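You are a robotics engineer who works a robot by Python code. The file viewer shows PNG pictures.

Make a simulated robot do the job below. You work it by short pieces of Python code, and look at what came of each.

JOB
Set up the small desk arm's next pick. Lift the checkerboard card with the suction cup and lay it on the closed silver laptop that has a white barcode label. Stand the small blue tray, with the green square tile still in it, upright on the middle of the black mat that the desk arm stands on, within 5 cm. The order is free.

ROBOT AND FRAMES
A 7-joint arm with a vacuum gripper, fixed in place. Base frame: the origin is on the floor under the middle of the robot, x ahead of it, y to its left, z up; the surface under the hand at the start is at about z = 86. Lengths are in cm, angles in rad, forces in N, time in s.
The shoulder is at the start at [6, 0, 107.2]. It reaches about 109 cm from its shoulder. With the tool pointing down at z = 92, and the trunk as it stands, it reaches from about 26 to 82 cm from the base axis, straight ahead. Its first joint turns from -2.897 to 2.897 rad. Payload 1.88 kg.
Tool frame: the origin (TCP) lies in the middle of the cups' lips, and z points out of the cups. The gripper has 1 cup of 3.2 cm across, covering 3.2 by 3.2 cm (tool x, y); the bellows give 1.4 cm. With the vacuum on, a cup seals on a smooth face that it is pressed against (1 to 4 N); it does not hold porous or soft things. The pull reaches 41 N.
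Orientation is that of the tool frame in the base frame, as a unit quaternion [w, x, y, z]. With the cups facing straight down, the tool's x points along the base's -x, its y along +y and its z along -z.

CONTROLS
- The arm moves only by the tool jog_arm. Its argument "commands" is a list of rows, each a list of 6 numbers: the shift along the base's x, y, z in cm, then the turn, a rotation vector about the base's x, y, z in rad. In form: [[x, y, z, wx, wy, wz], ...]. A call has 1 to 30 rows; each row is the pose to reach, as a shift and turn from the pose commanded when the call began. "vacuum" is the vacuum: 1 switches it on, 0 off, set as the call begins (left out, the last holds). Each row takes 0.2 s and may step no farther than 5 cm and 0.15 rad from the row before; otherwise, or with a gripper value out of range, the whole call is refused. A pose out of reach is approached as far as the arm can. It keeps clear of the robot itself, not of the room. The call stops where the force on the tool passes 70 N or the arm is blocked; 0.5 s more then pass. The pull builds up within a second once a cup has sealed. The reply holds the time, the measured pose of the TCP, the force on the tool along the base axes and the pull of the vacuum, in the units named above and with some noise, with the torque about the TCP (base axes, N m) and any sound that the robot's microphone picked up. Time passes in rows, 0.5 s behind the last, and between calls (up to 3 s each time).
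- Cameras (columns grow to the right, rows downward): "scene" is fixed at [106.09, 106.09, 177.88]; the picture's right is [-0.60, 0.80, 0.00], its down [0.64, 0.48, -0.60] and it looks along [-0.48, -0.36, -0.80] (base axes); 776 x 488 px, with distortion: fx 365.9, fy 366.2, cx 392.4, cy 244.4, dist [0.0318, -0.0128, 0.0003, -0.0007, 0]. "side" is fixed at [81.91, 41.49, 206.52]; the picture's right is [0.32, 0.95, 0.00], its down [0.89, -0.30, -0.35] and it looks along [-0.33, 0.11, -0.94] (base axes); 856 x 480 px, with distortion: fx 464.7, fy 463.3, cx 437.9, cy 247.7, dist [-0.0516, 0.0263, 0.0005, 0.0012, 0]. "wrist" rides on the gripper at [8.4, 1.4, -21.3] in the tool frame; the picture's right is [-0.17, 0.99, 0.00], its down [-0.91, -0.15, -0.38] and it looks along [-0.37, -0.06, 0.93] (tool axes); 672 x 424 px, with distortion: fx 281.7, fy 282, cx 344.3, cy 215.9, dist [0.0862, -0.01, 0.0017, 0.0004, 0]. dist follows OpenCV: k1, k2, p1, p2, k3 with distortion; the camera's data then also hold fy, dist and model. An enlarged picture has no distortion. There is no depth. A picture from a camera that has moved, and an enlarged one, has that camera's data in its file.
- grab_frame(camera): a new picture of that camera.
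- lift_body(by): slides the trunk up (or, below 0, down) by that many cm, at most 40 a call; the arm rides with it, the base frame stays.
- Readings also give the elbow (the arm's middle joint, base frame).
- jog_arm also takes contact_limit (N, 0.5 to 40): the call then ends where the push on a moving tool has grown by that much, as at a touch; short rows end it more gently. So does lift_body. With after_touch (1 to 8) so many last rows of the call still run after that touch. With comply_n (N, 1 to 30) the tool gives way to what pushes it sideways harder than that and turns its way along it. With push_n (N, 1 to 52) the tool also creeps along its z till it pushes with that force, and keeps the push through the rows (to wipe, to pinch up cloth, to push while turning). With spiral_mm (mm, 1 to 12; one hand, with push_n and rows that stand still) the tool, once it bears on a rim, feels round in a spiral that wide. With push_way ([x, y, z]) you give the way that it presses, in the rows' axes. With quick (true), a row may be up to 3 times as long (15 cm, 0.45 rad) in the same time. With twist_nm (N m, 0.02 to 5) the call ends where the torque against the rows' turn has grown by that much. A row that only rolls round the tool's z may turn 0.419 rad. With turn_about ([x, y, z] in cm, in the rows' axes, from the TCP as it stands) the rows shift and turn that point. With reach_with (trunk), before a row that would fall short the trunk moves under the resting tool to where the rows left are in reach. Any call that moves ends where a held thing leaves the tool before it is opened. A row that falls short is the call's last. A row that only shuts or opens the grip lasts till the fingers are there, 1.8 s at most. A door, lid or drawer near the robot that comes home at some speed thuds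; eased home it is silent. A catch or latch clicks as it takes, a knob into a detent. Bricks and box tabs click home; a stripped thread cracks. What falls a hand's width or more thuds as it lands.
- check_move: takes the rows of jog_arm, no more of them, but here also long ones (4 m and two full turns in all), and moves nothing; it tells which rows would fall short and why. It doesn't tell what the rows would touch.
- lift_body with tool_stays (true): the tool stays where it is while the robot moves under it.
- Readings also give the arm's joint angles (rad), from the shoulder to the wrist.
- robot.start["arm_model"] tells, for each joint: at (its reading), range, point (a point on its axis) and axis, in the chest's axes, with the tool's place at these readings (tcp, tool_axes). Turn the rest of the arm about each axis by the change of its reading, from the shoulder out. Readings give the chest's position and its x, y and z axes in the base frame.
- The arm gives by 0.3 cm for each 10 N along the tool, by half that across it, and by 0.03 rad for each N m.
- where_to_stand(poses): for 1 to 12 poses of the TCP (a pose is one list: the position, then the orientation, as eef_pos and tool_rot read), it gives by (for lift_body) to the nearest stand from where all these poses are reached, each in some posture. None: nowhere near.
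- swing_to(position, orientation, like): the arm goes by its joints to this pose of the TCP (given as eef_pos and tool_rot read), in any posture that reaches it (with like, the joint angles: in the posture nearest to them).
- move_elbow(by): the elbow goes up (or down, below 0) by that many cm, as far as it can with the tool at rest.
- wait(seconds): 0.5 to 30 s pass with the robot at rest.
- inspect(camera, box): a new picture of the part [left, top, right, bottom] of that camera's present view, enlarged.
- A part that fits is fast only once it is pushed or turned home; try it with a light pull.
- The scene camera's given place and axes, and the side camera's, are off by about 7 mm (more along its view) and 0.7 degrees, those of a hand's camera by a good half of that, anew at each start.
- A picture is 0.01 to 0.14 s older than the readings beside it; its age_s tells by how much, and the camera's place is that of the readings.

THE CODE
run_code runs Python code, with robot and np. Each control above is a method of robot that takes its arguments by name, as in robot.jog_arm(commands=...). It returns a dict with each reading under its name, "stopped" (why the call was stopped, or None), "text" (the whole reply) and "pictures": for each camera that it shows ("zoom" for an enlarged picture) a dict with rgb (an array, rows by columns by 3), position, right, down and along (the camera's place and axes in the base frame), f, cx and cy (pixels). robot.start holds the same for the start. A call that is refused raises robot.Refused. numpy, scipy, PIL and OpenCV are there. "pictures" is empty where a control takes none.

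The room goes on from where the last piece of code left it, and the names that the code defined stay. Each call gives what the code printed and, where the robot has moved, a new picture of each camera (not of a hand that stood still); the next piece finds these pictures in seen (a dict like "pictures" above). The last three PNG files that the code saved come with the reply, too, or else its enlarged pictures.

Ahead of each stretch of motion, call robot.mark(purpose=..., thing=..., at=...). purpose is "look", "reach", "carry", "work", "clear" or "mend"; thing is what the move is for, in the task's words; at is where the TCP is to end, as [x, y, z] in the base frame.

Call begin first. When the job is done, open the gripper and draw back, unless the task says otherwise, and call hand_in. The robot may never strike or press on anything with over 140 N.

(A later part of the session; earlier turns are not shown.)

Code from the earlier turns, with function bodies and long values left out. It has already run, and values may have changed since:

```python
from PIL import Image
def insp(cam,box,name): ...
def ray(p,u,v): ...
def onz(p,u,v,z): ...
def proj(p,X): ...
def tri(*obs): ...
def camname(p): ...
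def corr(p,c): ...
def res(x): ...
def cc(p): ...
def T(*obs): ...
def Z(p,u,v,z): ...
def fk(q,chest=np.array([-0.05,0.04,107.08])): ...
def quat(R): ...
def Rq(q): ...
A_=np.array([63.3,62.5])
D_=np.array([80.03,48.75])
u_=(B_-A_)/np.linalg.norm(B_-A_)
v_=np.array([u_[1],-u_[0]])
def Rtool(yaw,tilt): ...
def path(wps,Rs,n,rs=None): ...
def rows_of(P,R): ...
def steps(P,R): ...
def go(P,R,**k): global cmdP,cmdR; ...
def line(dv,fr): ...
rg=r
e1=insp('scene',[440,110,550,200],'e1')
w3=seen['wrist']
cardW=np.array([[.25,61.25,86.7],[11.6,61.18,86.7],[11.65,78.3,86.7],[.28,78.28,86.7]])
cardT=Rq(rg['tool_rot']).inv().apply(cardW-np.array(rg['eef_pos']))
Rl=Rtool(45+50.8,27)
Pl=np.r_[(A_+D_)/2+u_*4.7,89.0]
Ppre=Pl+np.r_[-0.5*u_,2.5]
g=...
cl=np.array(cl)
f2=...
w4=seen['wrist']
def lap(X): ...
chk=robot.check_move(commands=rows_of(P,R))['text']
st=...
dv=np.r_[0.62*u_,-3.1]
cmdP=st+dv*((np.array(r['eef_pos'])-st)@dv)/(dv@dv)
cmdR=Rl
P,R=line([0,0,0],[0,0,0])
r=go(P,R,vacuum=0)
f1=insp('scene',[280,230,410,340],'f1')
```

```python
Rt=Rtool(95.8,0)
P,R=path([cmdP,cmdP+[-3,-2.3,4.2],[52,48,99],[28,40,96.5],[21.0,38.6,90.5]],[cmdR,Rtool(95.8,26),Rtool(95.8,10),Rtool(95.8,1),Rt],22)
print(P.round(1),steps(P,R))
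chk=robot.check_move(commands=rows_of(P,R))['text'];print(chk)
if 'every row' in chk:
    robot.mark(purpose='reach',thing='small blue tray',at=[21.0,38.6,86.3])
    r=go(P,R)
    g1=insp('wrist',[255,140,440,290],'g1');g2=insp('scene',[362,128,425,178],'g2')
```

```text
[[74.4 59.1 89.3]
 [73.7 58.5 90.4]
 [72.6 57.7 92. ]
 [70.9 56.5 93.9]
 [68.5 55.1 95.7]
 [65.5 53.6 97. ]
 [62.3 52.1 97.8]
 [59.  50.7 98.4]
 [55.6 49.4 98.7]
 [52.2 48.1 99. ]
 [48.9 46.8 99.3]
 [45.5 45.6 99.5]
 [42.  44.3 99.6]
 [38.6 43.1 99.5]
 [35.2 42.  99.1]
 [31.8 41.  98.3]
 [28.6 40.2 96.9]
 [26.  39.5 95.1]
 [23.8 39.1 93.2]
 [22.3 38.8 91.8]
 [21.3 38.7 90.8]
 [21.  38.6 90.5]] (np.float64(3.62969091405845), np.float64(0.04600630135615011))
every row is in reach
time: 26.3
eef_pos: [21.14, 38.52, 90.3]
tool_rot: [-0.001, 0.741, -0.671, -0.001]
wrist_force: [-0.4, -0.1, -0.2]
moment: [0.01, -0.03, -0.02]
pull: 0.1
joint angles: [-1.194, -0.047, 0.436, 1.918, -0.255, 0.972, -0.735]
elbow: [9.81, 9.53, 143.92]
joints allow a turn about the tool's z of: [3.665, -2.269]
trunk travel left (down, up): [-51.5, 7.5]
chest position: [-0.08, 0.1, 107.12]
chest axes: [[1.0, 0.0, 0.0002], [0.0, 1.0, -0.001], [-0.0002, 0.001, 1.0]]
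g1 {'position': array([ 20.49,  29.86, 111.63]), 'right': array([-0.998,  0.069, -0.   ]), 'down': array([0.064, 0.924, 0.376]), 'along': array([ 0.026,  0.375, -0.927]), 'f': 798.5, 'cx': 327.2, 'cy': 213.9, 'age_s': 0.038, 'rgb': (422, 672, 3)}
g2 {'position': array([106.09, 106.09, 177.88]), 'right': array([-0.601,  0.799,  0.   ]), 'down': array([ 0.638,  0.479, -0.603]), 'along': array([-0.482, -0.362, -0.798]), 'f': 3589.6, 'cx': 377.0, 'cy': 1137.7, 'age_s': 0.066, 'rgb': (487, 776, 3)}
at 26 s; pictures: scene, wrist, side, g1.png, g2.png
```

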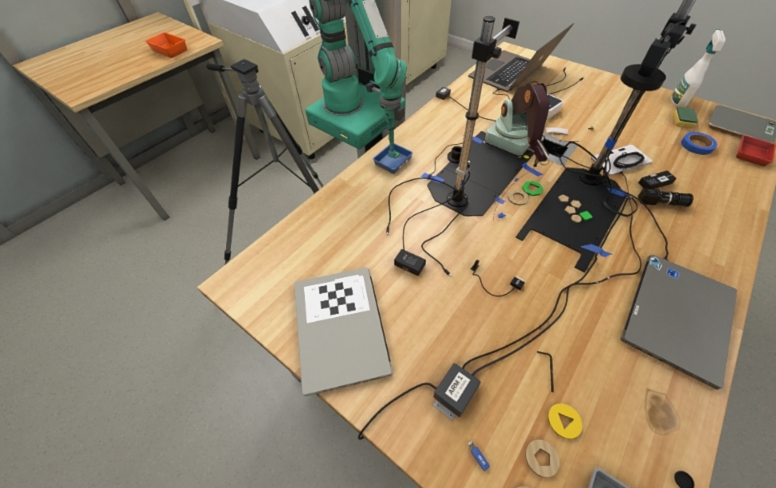

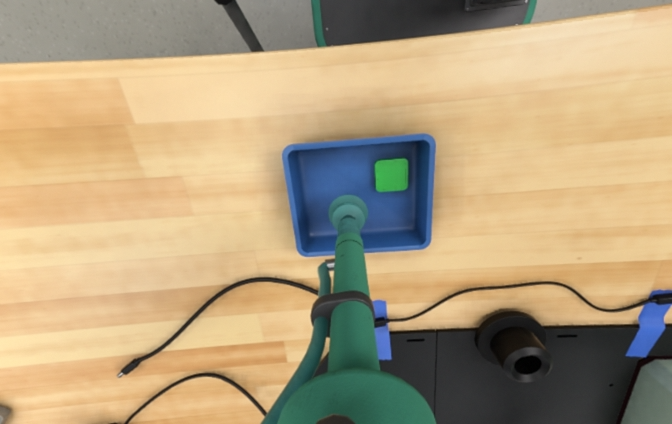

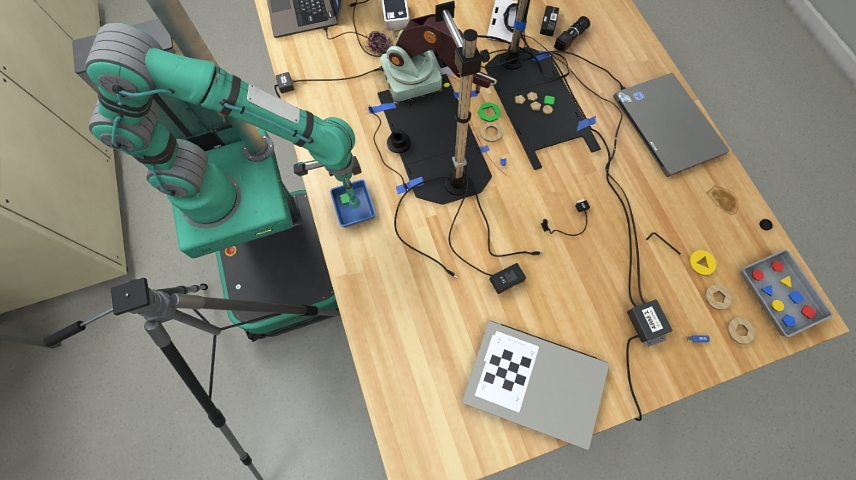

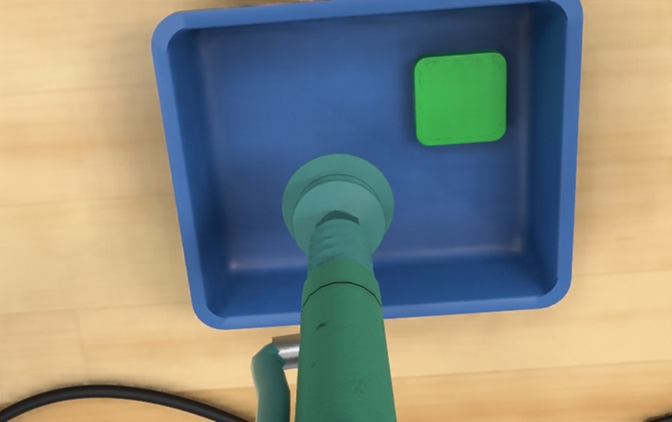

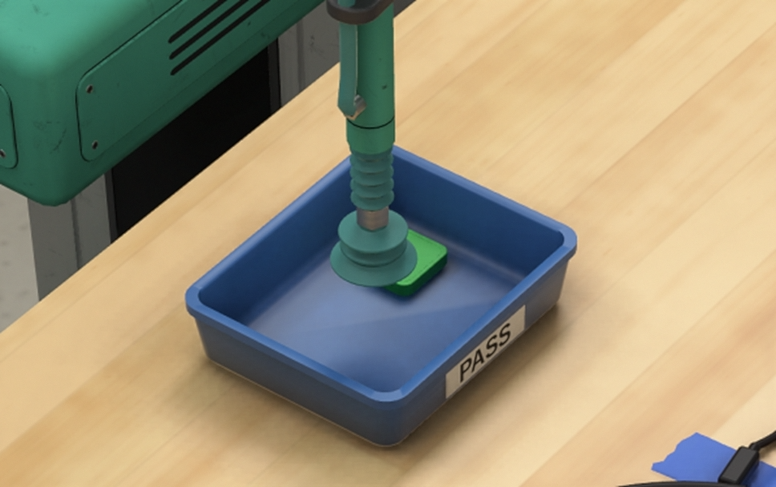

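```python
tc=[Z(g1,*q,87.0) for q in [(414,57),(507,51),(506,141),(417,147)]];print(tc)
print('rim',[Z(g1,*q,89.1) for q in [(158,20),(578,0),(566,297),(202,323)]])
gap=np.linalg.norm(tc[3][:2]-[21,38.6])-1.6;print('gap',gap)
if gap>0.5:
    robot.mark(purpose='reach',thing='small blue tray',at=[21.0,38.6,86.3])
    st=cmdP.copy()
    P,R=line([0,0,-5.0],np.linspace(0,1,14)[1:])
    r=go(P,R,vacuum=1,contact_limit=2.5)
```

```text
[array([18.31, 34.94, 87.  ]), array([15.38, 34.97, 87.  ]), array([15.38, 37.93, 87.  ]), array([18.31, 37.92, 87.  ])]
rim [array([25.72, 32.92, 89.1 ]), array([13.85, 33.25, 89.1 ]), array([13.82, 42.71, 89.1 ]), array([25.79, 42.79, 89.1 ])]
gap 1.1746170906991842
time: 29.3
eef_pos: [21.03, 38.41, 86.28]
tool_rot: [-0.001, 0.741, -0.671, -0.001]
wrist_force: [0.0, -0.6, 1.5]
moment: [-0.02, -0.05, 0.02]
pull: 40.5
joint angles: [-1.196, -0.007, 0.492, 1.92, -0.223, 0.857, -0.7]
elbow: [10.38, 11.78, 142.58]
joints allow a turn about the tool's z of: [3.665, -2.269]
trunk travel left (down, up): [-51.5, 7.5]
chest position: [-0.04, 0.01, 106.9]
chest axes: [[1.0, 0.0, 0.0006], [0.0, 1.0, -0.0002], [-0.0006, 0.0002, 1.0]]
stopped in row 13: the force on the tool changed by as much as was asked; the commanded pose now lies on the row's line, as far along as the tool got
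at 29 s; pictures: scene, wrist, side
```

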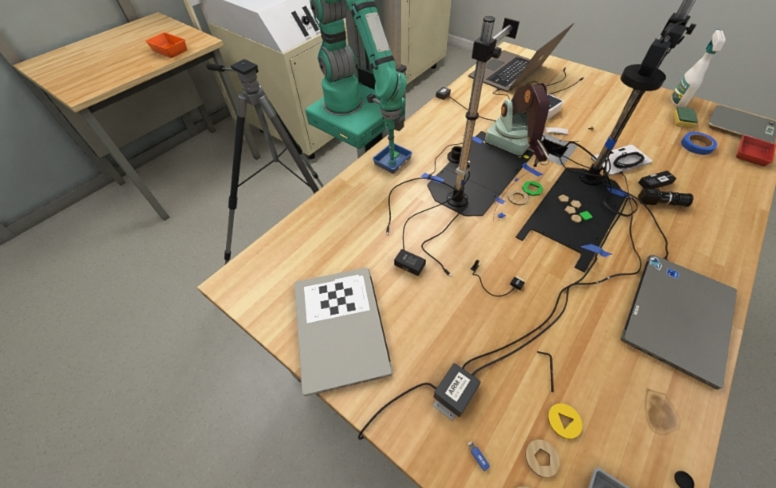

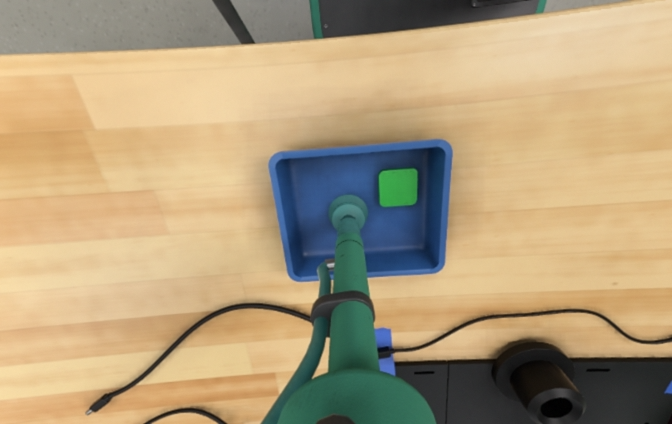

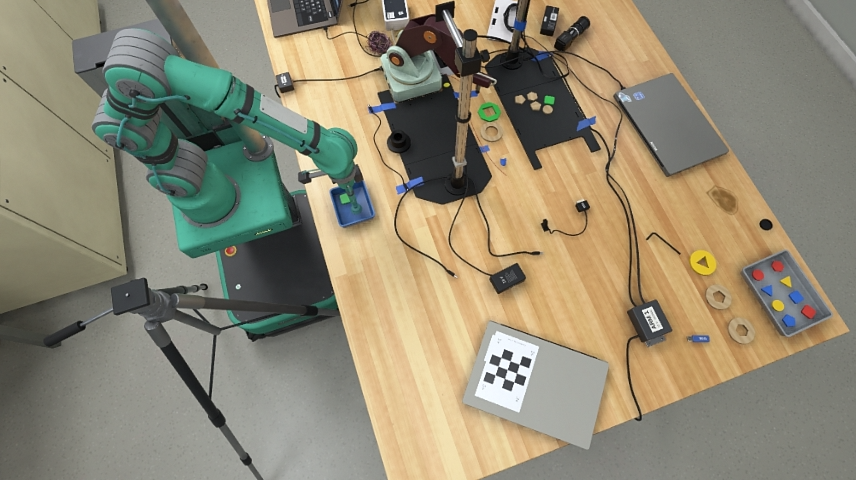

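```python
cmdP=np.array([21.0,38.6,86.28]);cmdR=Rt;rt=r
h1=insp('scene',[345,25,440,135],'h1');h2=insp('side',[270,100,390,215],'h2')
Pk,Ak,_=fk(r['joint angles'],np.array(r['chest position']));print(Pk,Ak)
from PIL import ImageDraw
for p,n in [(h1,'h1'),(h2,'h2')]:
    im=Image.fromarray(p['rgb']);d=ImageDraw.Draw(im);q=cc(p)
    for X,rad,col in [(Pk[5],5,'red'),(Pk[5],8,'yellow'),(Pk[5]-4*Ak[5],4.5,'blue')]:
        c=proj(q,X)[0];rr=rad*p['f']/((X-q['position'])@q['along'])
        d.ellipse([c[0]-rr,c[1]-rr,c[0]+rr,c[1]+rr],outline=col);d.ellipse([c[0]-2,c[1]-2,c[0]+2,c[1]+2],fill=col)
    im.save(n+'.png')
```

```text
h1 {'position': array([106.09, 106.09, 177.88]), 'right': array([-0.601,  0.799,  0.   ]), 'down': array([ 0.638,  0.479, -0.603]), 'along': array([-0.482, -0.362, -0.798]), 'f': 1647.2, 'cx': 387.3, 'cy': 977.9, 'age_s': 0.063, 'rgb': (487, 776, 3)}
h2 {'position': array([ 81.91,  41.49, 206.52]), 'right': array([0.323, 0.947, 0.   ]), 'down': array([ 0.888, -0.303, -0.346]), 'along': array([-0.328,  0.112, -0.938]), 'f': 1899.7, 'cx': 873.5, 'cy': 613.2, 'age_s': 0.058, 'rgb': (479, 856, 3)}
[[  6.     -0.07   89.65 ]
 [  6.011  -0.081 106.96 ]
 [  5.963  -0.23  126.788]
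 [ 10.633  11.62  142.488]
 [ 14.718  21.994 136.088]
 [ 21.103  38.269 116.824]
 [ 21.088  38.275 109.824]
 [ 21.056  38.32   86.224]] [[-0.     0.001 -1.   ]
 [-0.931  0.366  0.001]
 [-0.931  0.366  0.001]
 [-0.931  0.366  0.001]
 [ 0.246  0.626 -0.74 ]
 [-0.715  0.49  -0.498]
 [-0.001  0.002 -1.   ]]
at 29 s; pictures: h1.png, h2.png
```

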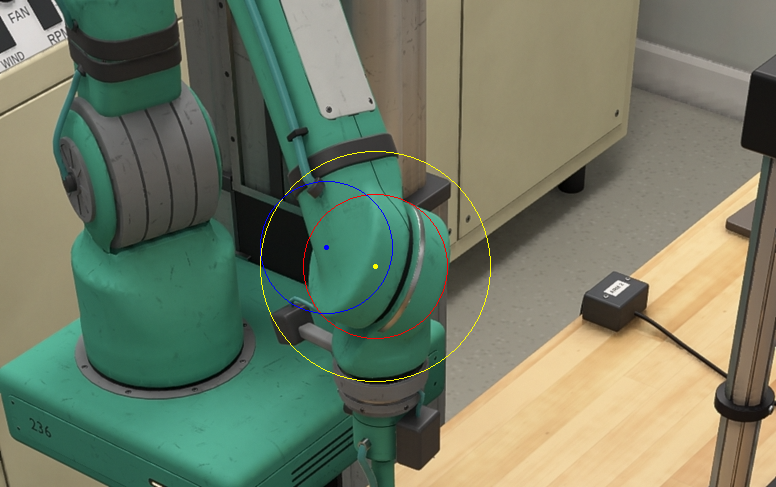

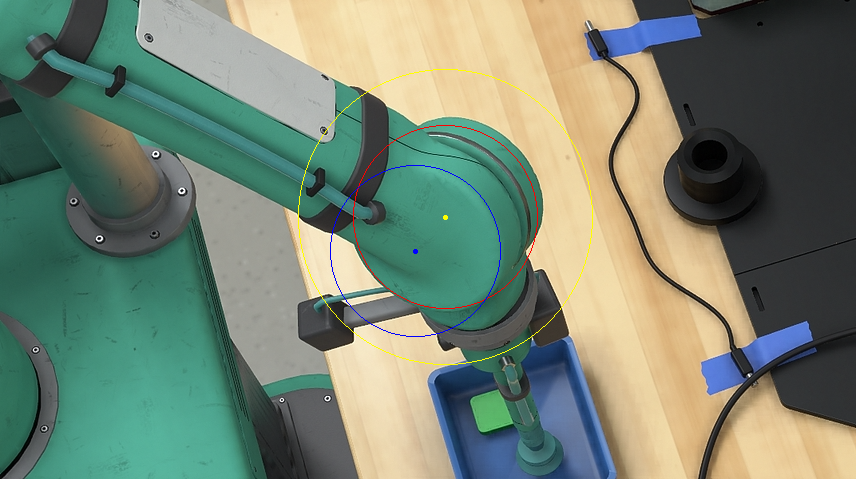

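```python
P,R=path([cmdP,[20.9,38.8,89],[19,42,93],[12.5,54,93.7],[7.6,66,92.7],[6.95,67.8,90.3],[6.9,67.9,88.6]],[Rt,None,None,None,None,None,Rt],22)
print(P.round(1),steps(P,R))
print('wrist-bar',min(np.linalg.norm(p+[0,0,30.6]-[np.clip(p[0],9.6,25),np.clip(p[1],66.2,70.2),134.4]) for p in P))
chk=robot.check_move(commands=rows_of(P,R))['text'];print(chk)
if 'every row' in chk and P[:,2].max()<95:
    robot.mark(purpose='carry',thing='small blue tray with the green tile',at=[6.9,67.9,86.9])
    r=go(P,R)
    e1=insp('scene',[440,120,550,210],'e1')
```

```text
[[21.  38.6 86.6]
 [21.  38.6 87.4]
 [20.9 38.8 88.8]
 [20.6 39.4 90.4]
 [19.8 40.6 91.9]
 [18.9 42.2 93.1]
 [17.8 44.1 93.9]
 [16.6 46.1 94.1]
 [15.5 48.1 94.1]
 [14.4 50.1 93.9]
 [13.4 52.2 93.7]
 [12.4 54.2 93.7]
 [11.4 56.3 93.8]
 [10.5 58.4 94.1]
 [ 9.7 60.5 94.2]
 [ 8.8 62.7 94.1]
 [ 8.1 64.7 93.5]
 [ 7.5 66.4 92.4]
 [ 7.1 67.5 91. ]
 [ 6.9 67.9 89.7]
 [ 6.9 67.9 88.9]
 [ 6.9 67.9 88.6]] (np.float64(2.2975261720951585), np.float64(0.0))
wrist-bar 10.387707042822855
every row is in reach
time: 34.1
eef_pos: [6.84, 67.79, 88.7]
tool_rot: [-0.001, 0.741, -0.671, -0.001]
wrist_force: [-0.4, 0.4, -0.7]
moment: [0.01, 0.01, 0.04]
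pull: 40.9
joint angles: [-1.557, 0.705, 0.213, 1.066, -0.384, 1.363, -0.497]
elbow: [5.97, 30.89, 131.23]
joints allow a turn about the tool's z of: [3.491, -2.443]
trunk travel left (down, up): [-51.5, 7.5]
chest position: [-0.03, 0.03, 106.91]
chest axes: [[1.0, 0.0, 0.0006], [0.0, 1.0, -0.0003], [-0.0006, 0.0003, 1.0]]
e1 {'position': array([106.09, 106.09, 177.88]), 'right': array([-0.601,  0.799,  0.   ]), 'down': array([ 0.638,  0.479, -0.603]), 'along': array([-0.482, -0.362, -0.798]), 'f': 1990.7, 'cx': -167.8, 'cy': 673.7, 'age_s': 0.048, 'rgb': (487, 776, 3)}
at 34 s; pictures: scene, wrist, side, e1.png
```

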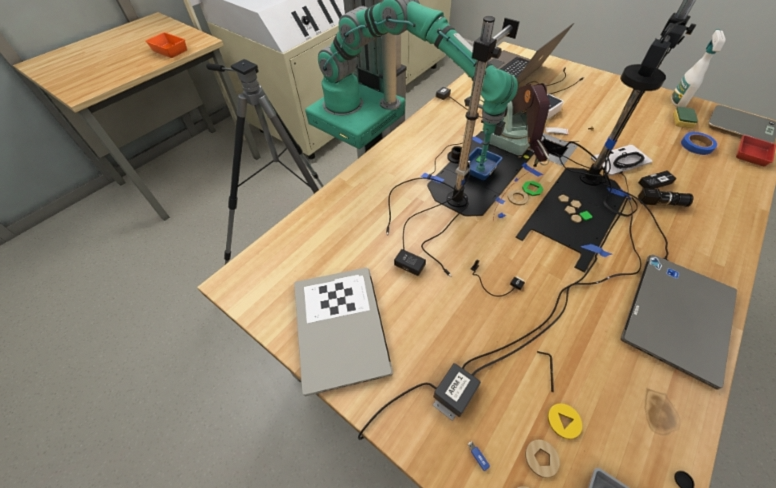

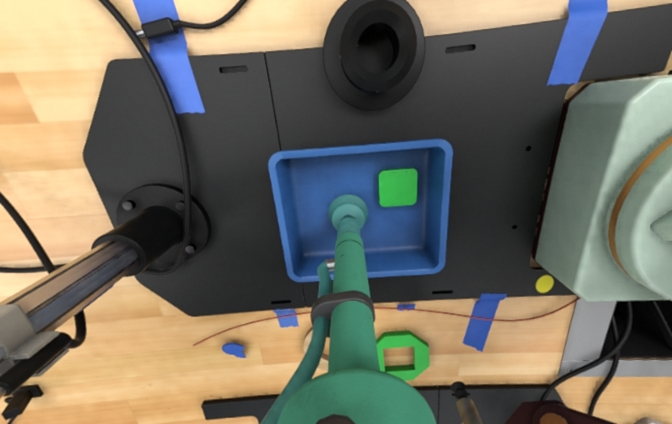

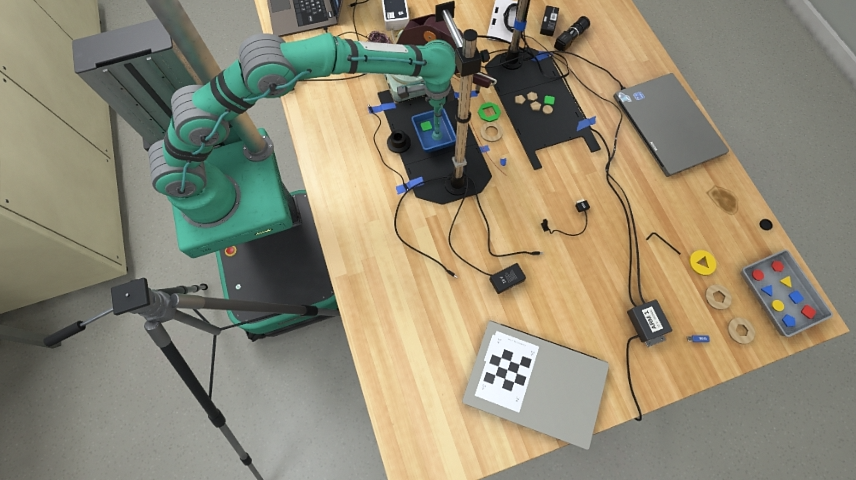

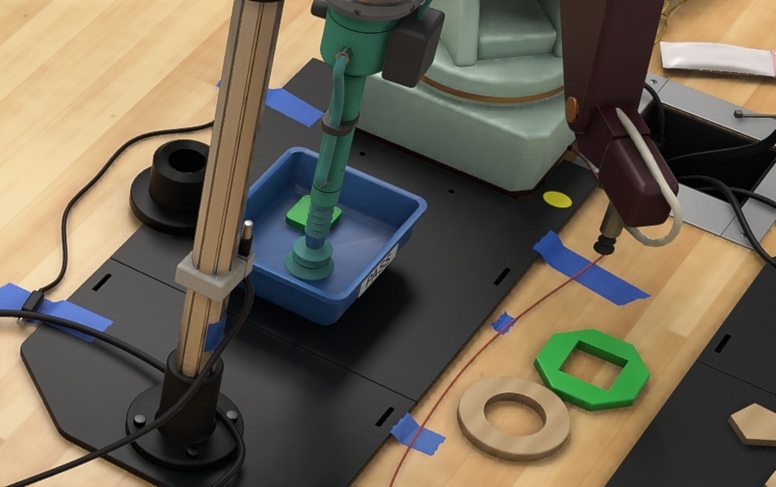

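```python
w5=seen['wrist']
print('mat',[Z(w5,*q,86.6) for q in [(109,60),(83,153),(133,276),(189,316),(671,6)]])
robot.mark(purpose='carry',thing='small blue tray with the green tile',at=[6.9,67.9,86.9])
P,R=line([0,0,-2.6],np.linspace(0,1,10)[1:])
r=go(P,R,contact_limit=2.5)
```

```text
mat [array([22.88, 55.56, 86.6 ]), array([27.4 , 61.75, 86.6 ]), array([27.7 , 73.32, 86.6 ]), array([23.9 , 78.54, 86.6 ]), array([-15.01,  55.55,  86.6 ])]
time: 36.2
eef_pos: [6.81, 67.75, 87.04]
tool_rot: [-0.001, 0.741, -0.671, -0.001]
wrist_force: [0.6, 0.3, -0.3]
moment: [0.01, 0.0, 0.03]
pull: 40.8
joint angles: [-1.557, 0.719, 0.227, 1.066, -0.372, 1.33, -0.487]
elbow: [6.16, 31.49, 130.43]
joints allow a turn about the tool's z of: [3.491, -2.443]
trunk travel left (down, up): [-51.5, 7.5]
chest position: [-0.03, 0.03, 106.91]
chest axes: [[1.0, 0.0, 0.0006], [0.0, 1.0, -0.0003], [-0.0006, 0.0003, 1.0]]
stopped in row 8: the force on the tool changed by as much as was asked; the commanded pose now lies on the row's line, as far along as the tool got
at 36 s; pictures: scene, wrist, side
```

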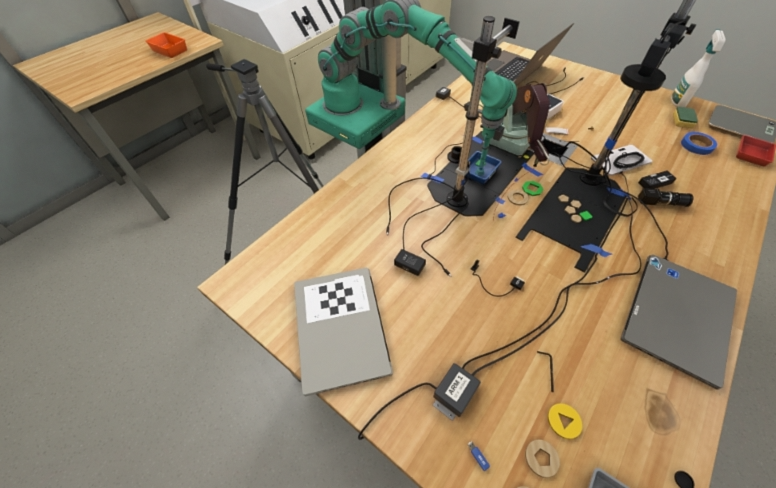

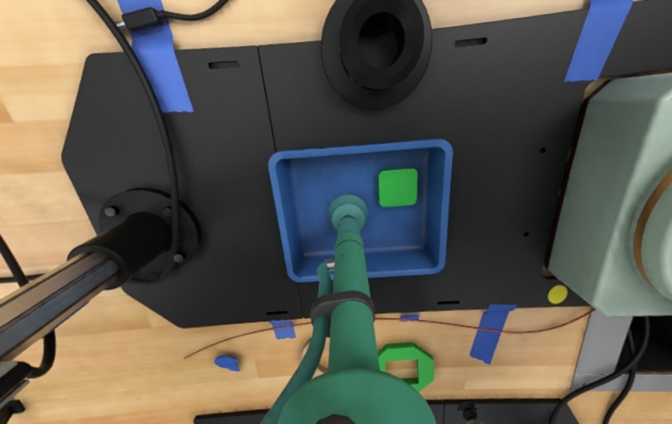

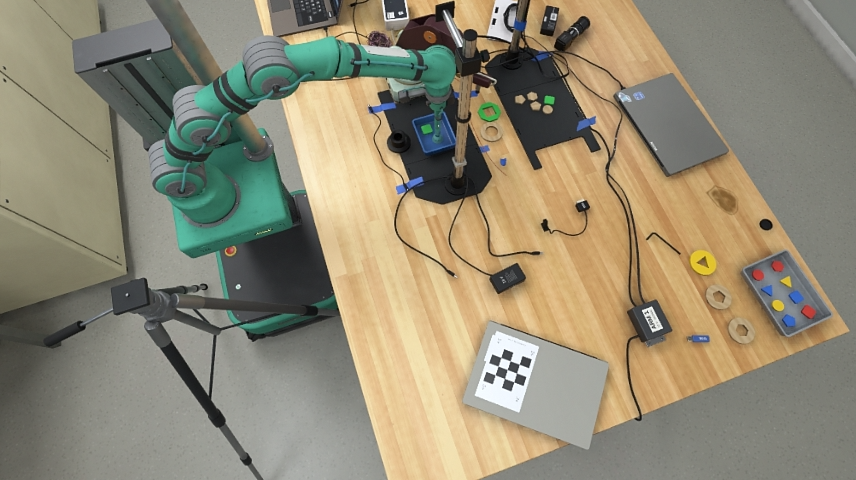

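```python
cmdP=np.array([6.9,67.9,87.0]);cmdR=Rt
robot.mark(purpose='clear',thing='small blue tray',at=[6.9,48,102])
P,R=line([0,0,0],[0,0])
r=go(P,R,vacuum=0)
if r['pull']<2:
    P,R=path([cmdP,[6.9,67.7,89.8],[6.9,64.5,93.2],[6.9,56,96.8],[6.9,48,102]],[Rt,None,None,None,Rt],13)
    print(P.round(1),steps(P,R))
    wb=min(np.linalg.norm(p+[0,0,30.6]-[np.clip(p[0],9.6,25),np.clip(p[1],66.2,70.2),134.4]) for p in P);print(wb)
    if wb>10:
        r=go(P,R)
        k1=insp('side',[375,90,515,210],'k1');k2=insp('scene',[415,135,545,222],'k2');k3=insp('side',[440,300,630,460],'k3')
```

```text
time: 37.1
eef_pos: [6.83, 67.77, 87.02]
tool_rot: [-0.001, 0.741, -0.671, 0.0]
wrist_force: [-0.2, 0.0, 0.7]
mean force: [-0.01, -0.25, -0.02]
moment: [0.02, 0.01, 0.01]
pull: 0.0
joint angles: [-1.557, 0.714, 0.229, 1.072, -0.372, 1.328, -0.485]
elbow: [6.34, 31.28, 130.87]
joints allow a turn about the tool's z of: [3.491, -2.443]
trunk travel left (down, up): [-51.5, 7.5]
chest position: [0.04, 0.11, 107.24]
chest axes: [[1.0, 0.0, 0.0004], [0.0, 1.0, -0.0017], [-0.0004, 0.0017, 1.0]]
[[  6.9  67.9  87.5]
 [  6.9  67.9  89.1]
 [  6.9  67.   91.1]
 [  6.9  65.1  92.8]
 [  6.9  62.9  94.1]
 [  6.9  60.6  95. ]
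 [  6.9  58.2  95.9]
 [  6.9  55.8  96.9]
 [  6.9  53.6  98.1]
 [  6.9  51.5  99.4]
 [  6.9  49.7 100.8]
 [  6.9  48.4 101.7]
 [  6.9  48.  102. ]] (np.float64(2.5394227361012995), np.float64(0.0))
10.631930431819605
time: 40.1
eef_pos: [7.0, 47.83, 101.92]
tool_rot: [-0.001, 0.741, -0.671, -0.001]
wrist_force: [-0.7, -0.3, 0.1]
moment: [0.01, -0.02, 0.03]
pull: 0.1
joint angles: [-1.55, 0.04, 0.295, 1.649, -0.384, 1.363, -0.504]
elbow: [6.31, 11.04, 144.37]
joints allow a turn about the tool's z of: [3.491, -2.443]
trunk travel left (down, up): [-51.5, 7.5]
chest position: [0.02, 0.17, 107.12]
chest axes: [[1.0, 0.0, 0.0004], [0.0, 1.0, -0.0011], [-0.0004, 0.0011, 1.0]]
k1 {'position': array([ 81.91,  41.49, 206.52]), 'right': array([0.323, 0.947, 0.   ]), 'down': array([ 0.888, -0.303, -0.346]), 'along': array([-0.328,  0.112, -0.938]), 'f': 1831.5, 'cx': 400.0, 'cy': 628.0, 'age_s': 0.067, 'rgb': (479, 856, 3)}
k2 {'position': array([106.09, 106.09, 177.88]), 'right': array([-0.601,  0.799,  0.   ]), 'down': array([ 0.638,  0.479, -0.603]), 'along': array([-0.482, -0.362, -0.798]), 'f': 2056.3, 'cx': -102.4, 'cy': 612.8, 'age_s': 0.071, 'rgb': (487, 776, 3)}
k3 {'position': array([ 81.91,  41.49, 206.52]), 'right': array([0.323, 0.947, 0.   ]), 'down': array([ 0.888, -0.303, -0.346]), 'along': array([-0.328,  0.112, -0.938]), 'f': 1361.1, 'cx': 139.9, 'cy': -153.8, 'age_s': 0.067, 'rgb': (479, 856, 3)}
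at 40 s; pictures: scene, wrist, side, k1.png, k2.png, k3.png
```

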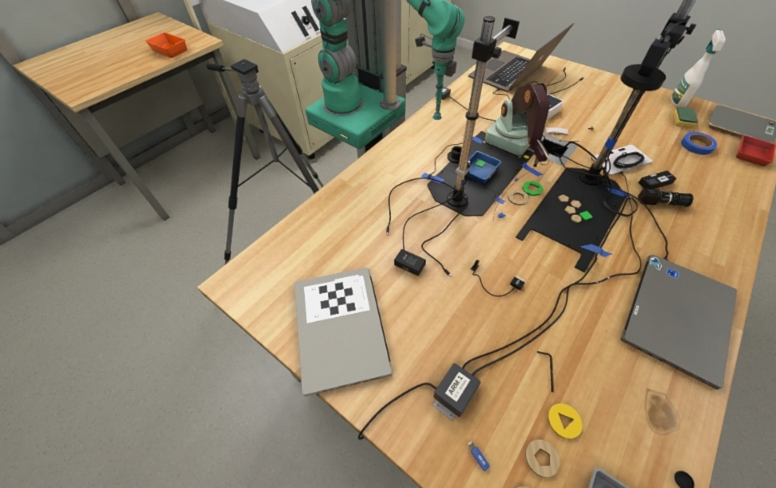

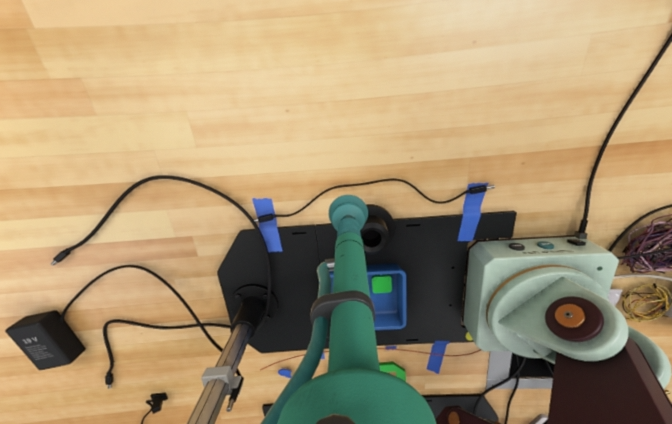

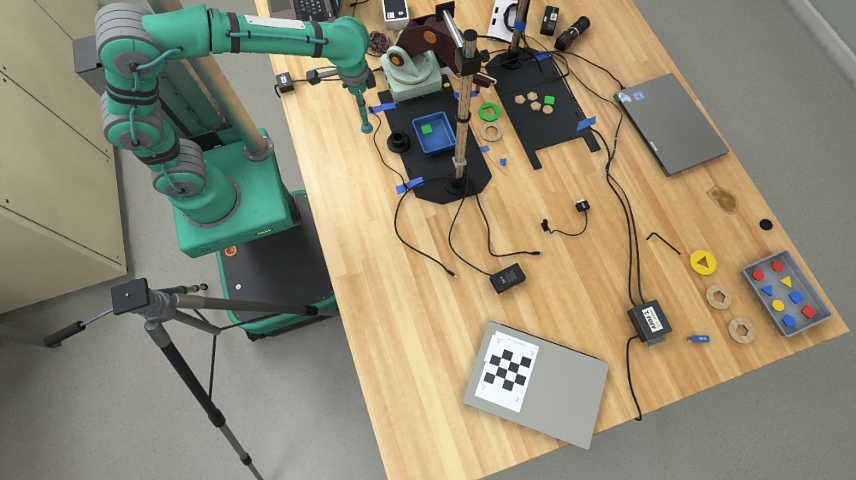

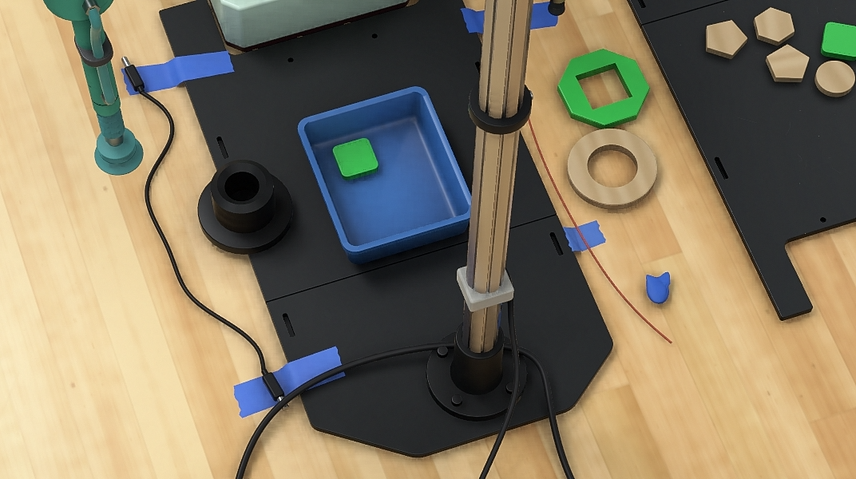

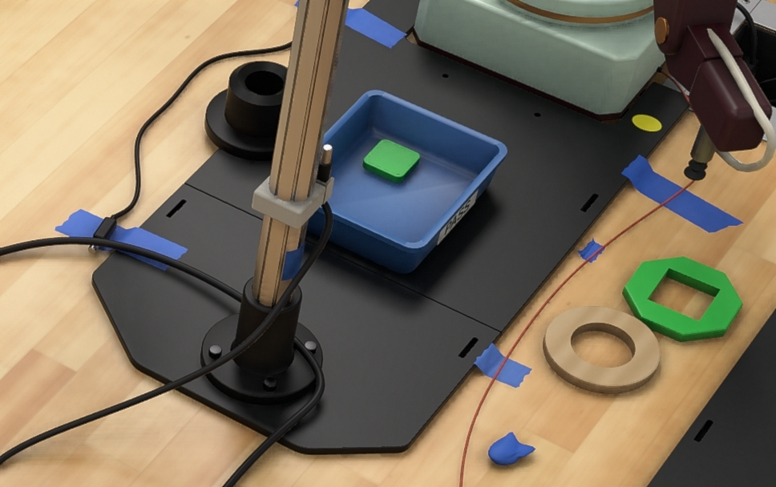

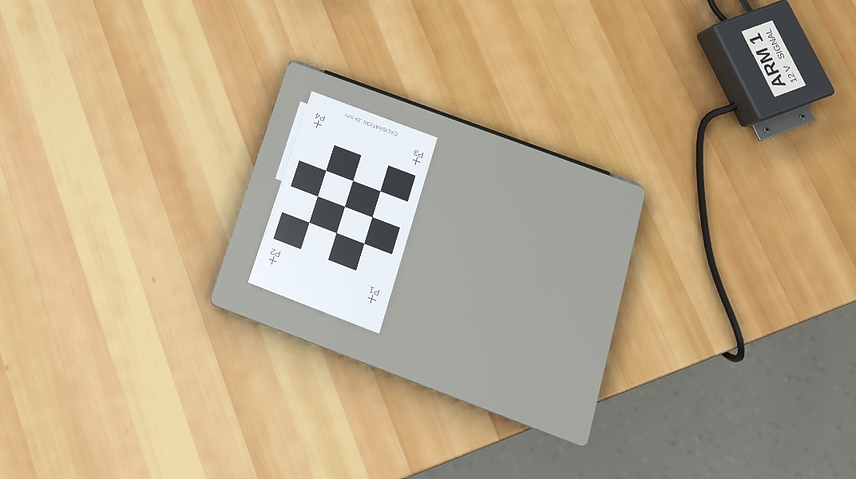

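```python
a=T((k1,301,122),(k2,372,91));b=T((k1,423,88),(k2,506,149));print(a,b)
zr=(a[0][2]+b[0][2])/2
c=Z(k2,414,247,zr);d=Z(k1,350,253,zr);ctr=(a[0]+b[0]+c+d)/4
print(c,d,ctr,'off',np.linalg.norm(ctr[:2]-[5.8,67.3]))
```

```text
(array([-0.07, 62.37, 89.72]), [0.1, 0.1]) (array([-0.1 , 72.18, 89.64]), [0.04, 0.04])
[11.7  71.98 89.68] [11.87 62.3  89.68] [ 5.85  67.208 89.68 ] off 0.10514870422405387
at 40 s; pictures: none, as the robot has not moved
```

Request:
hand_in()

```text
Handed in.
```

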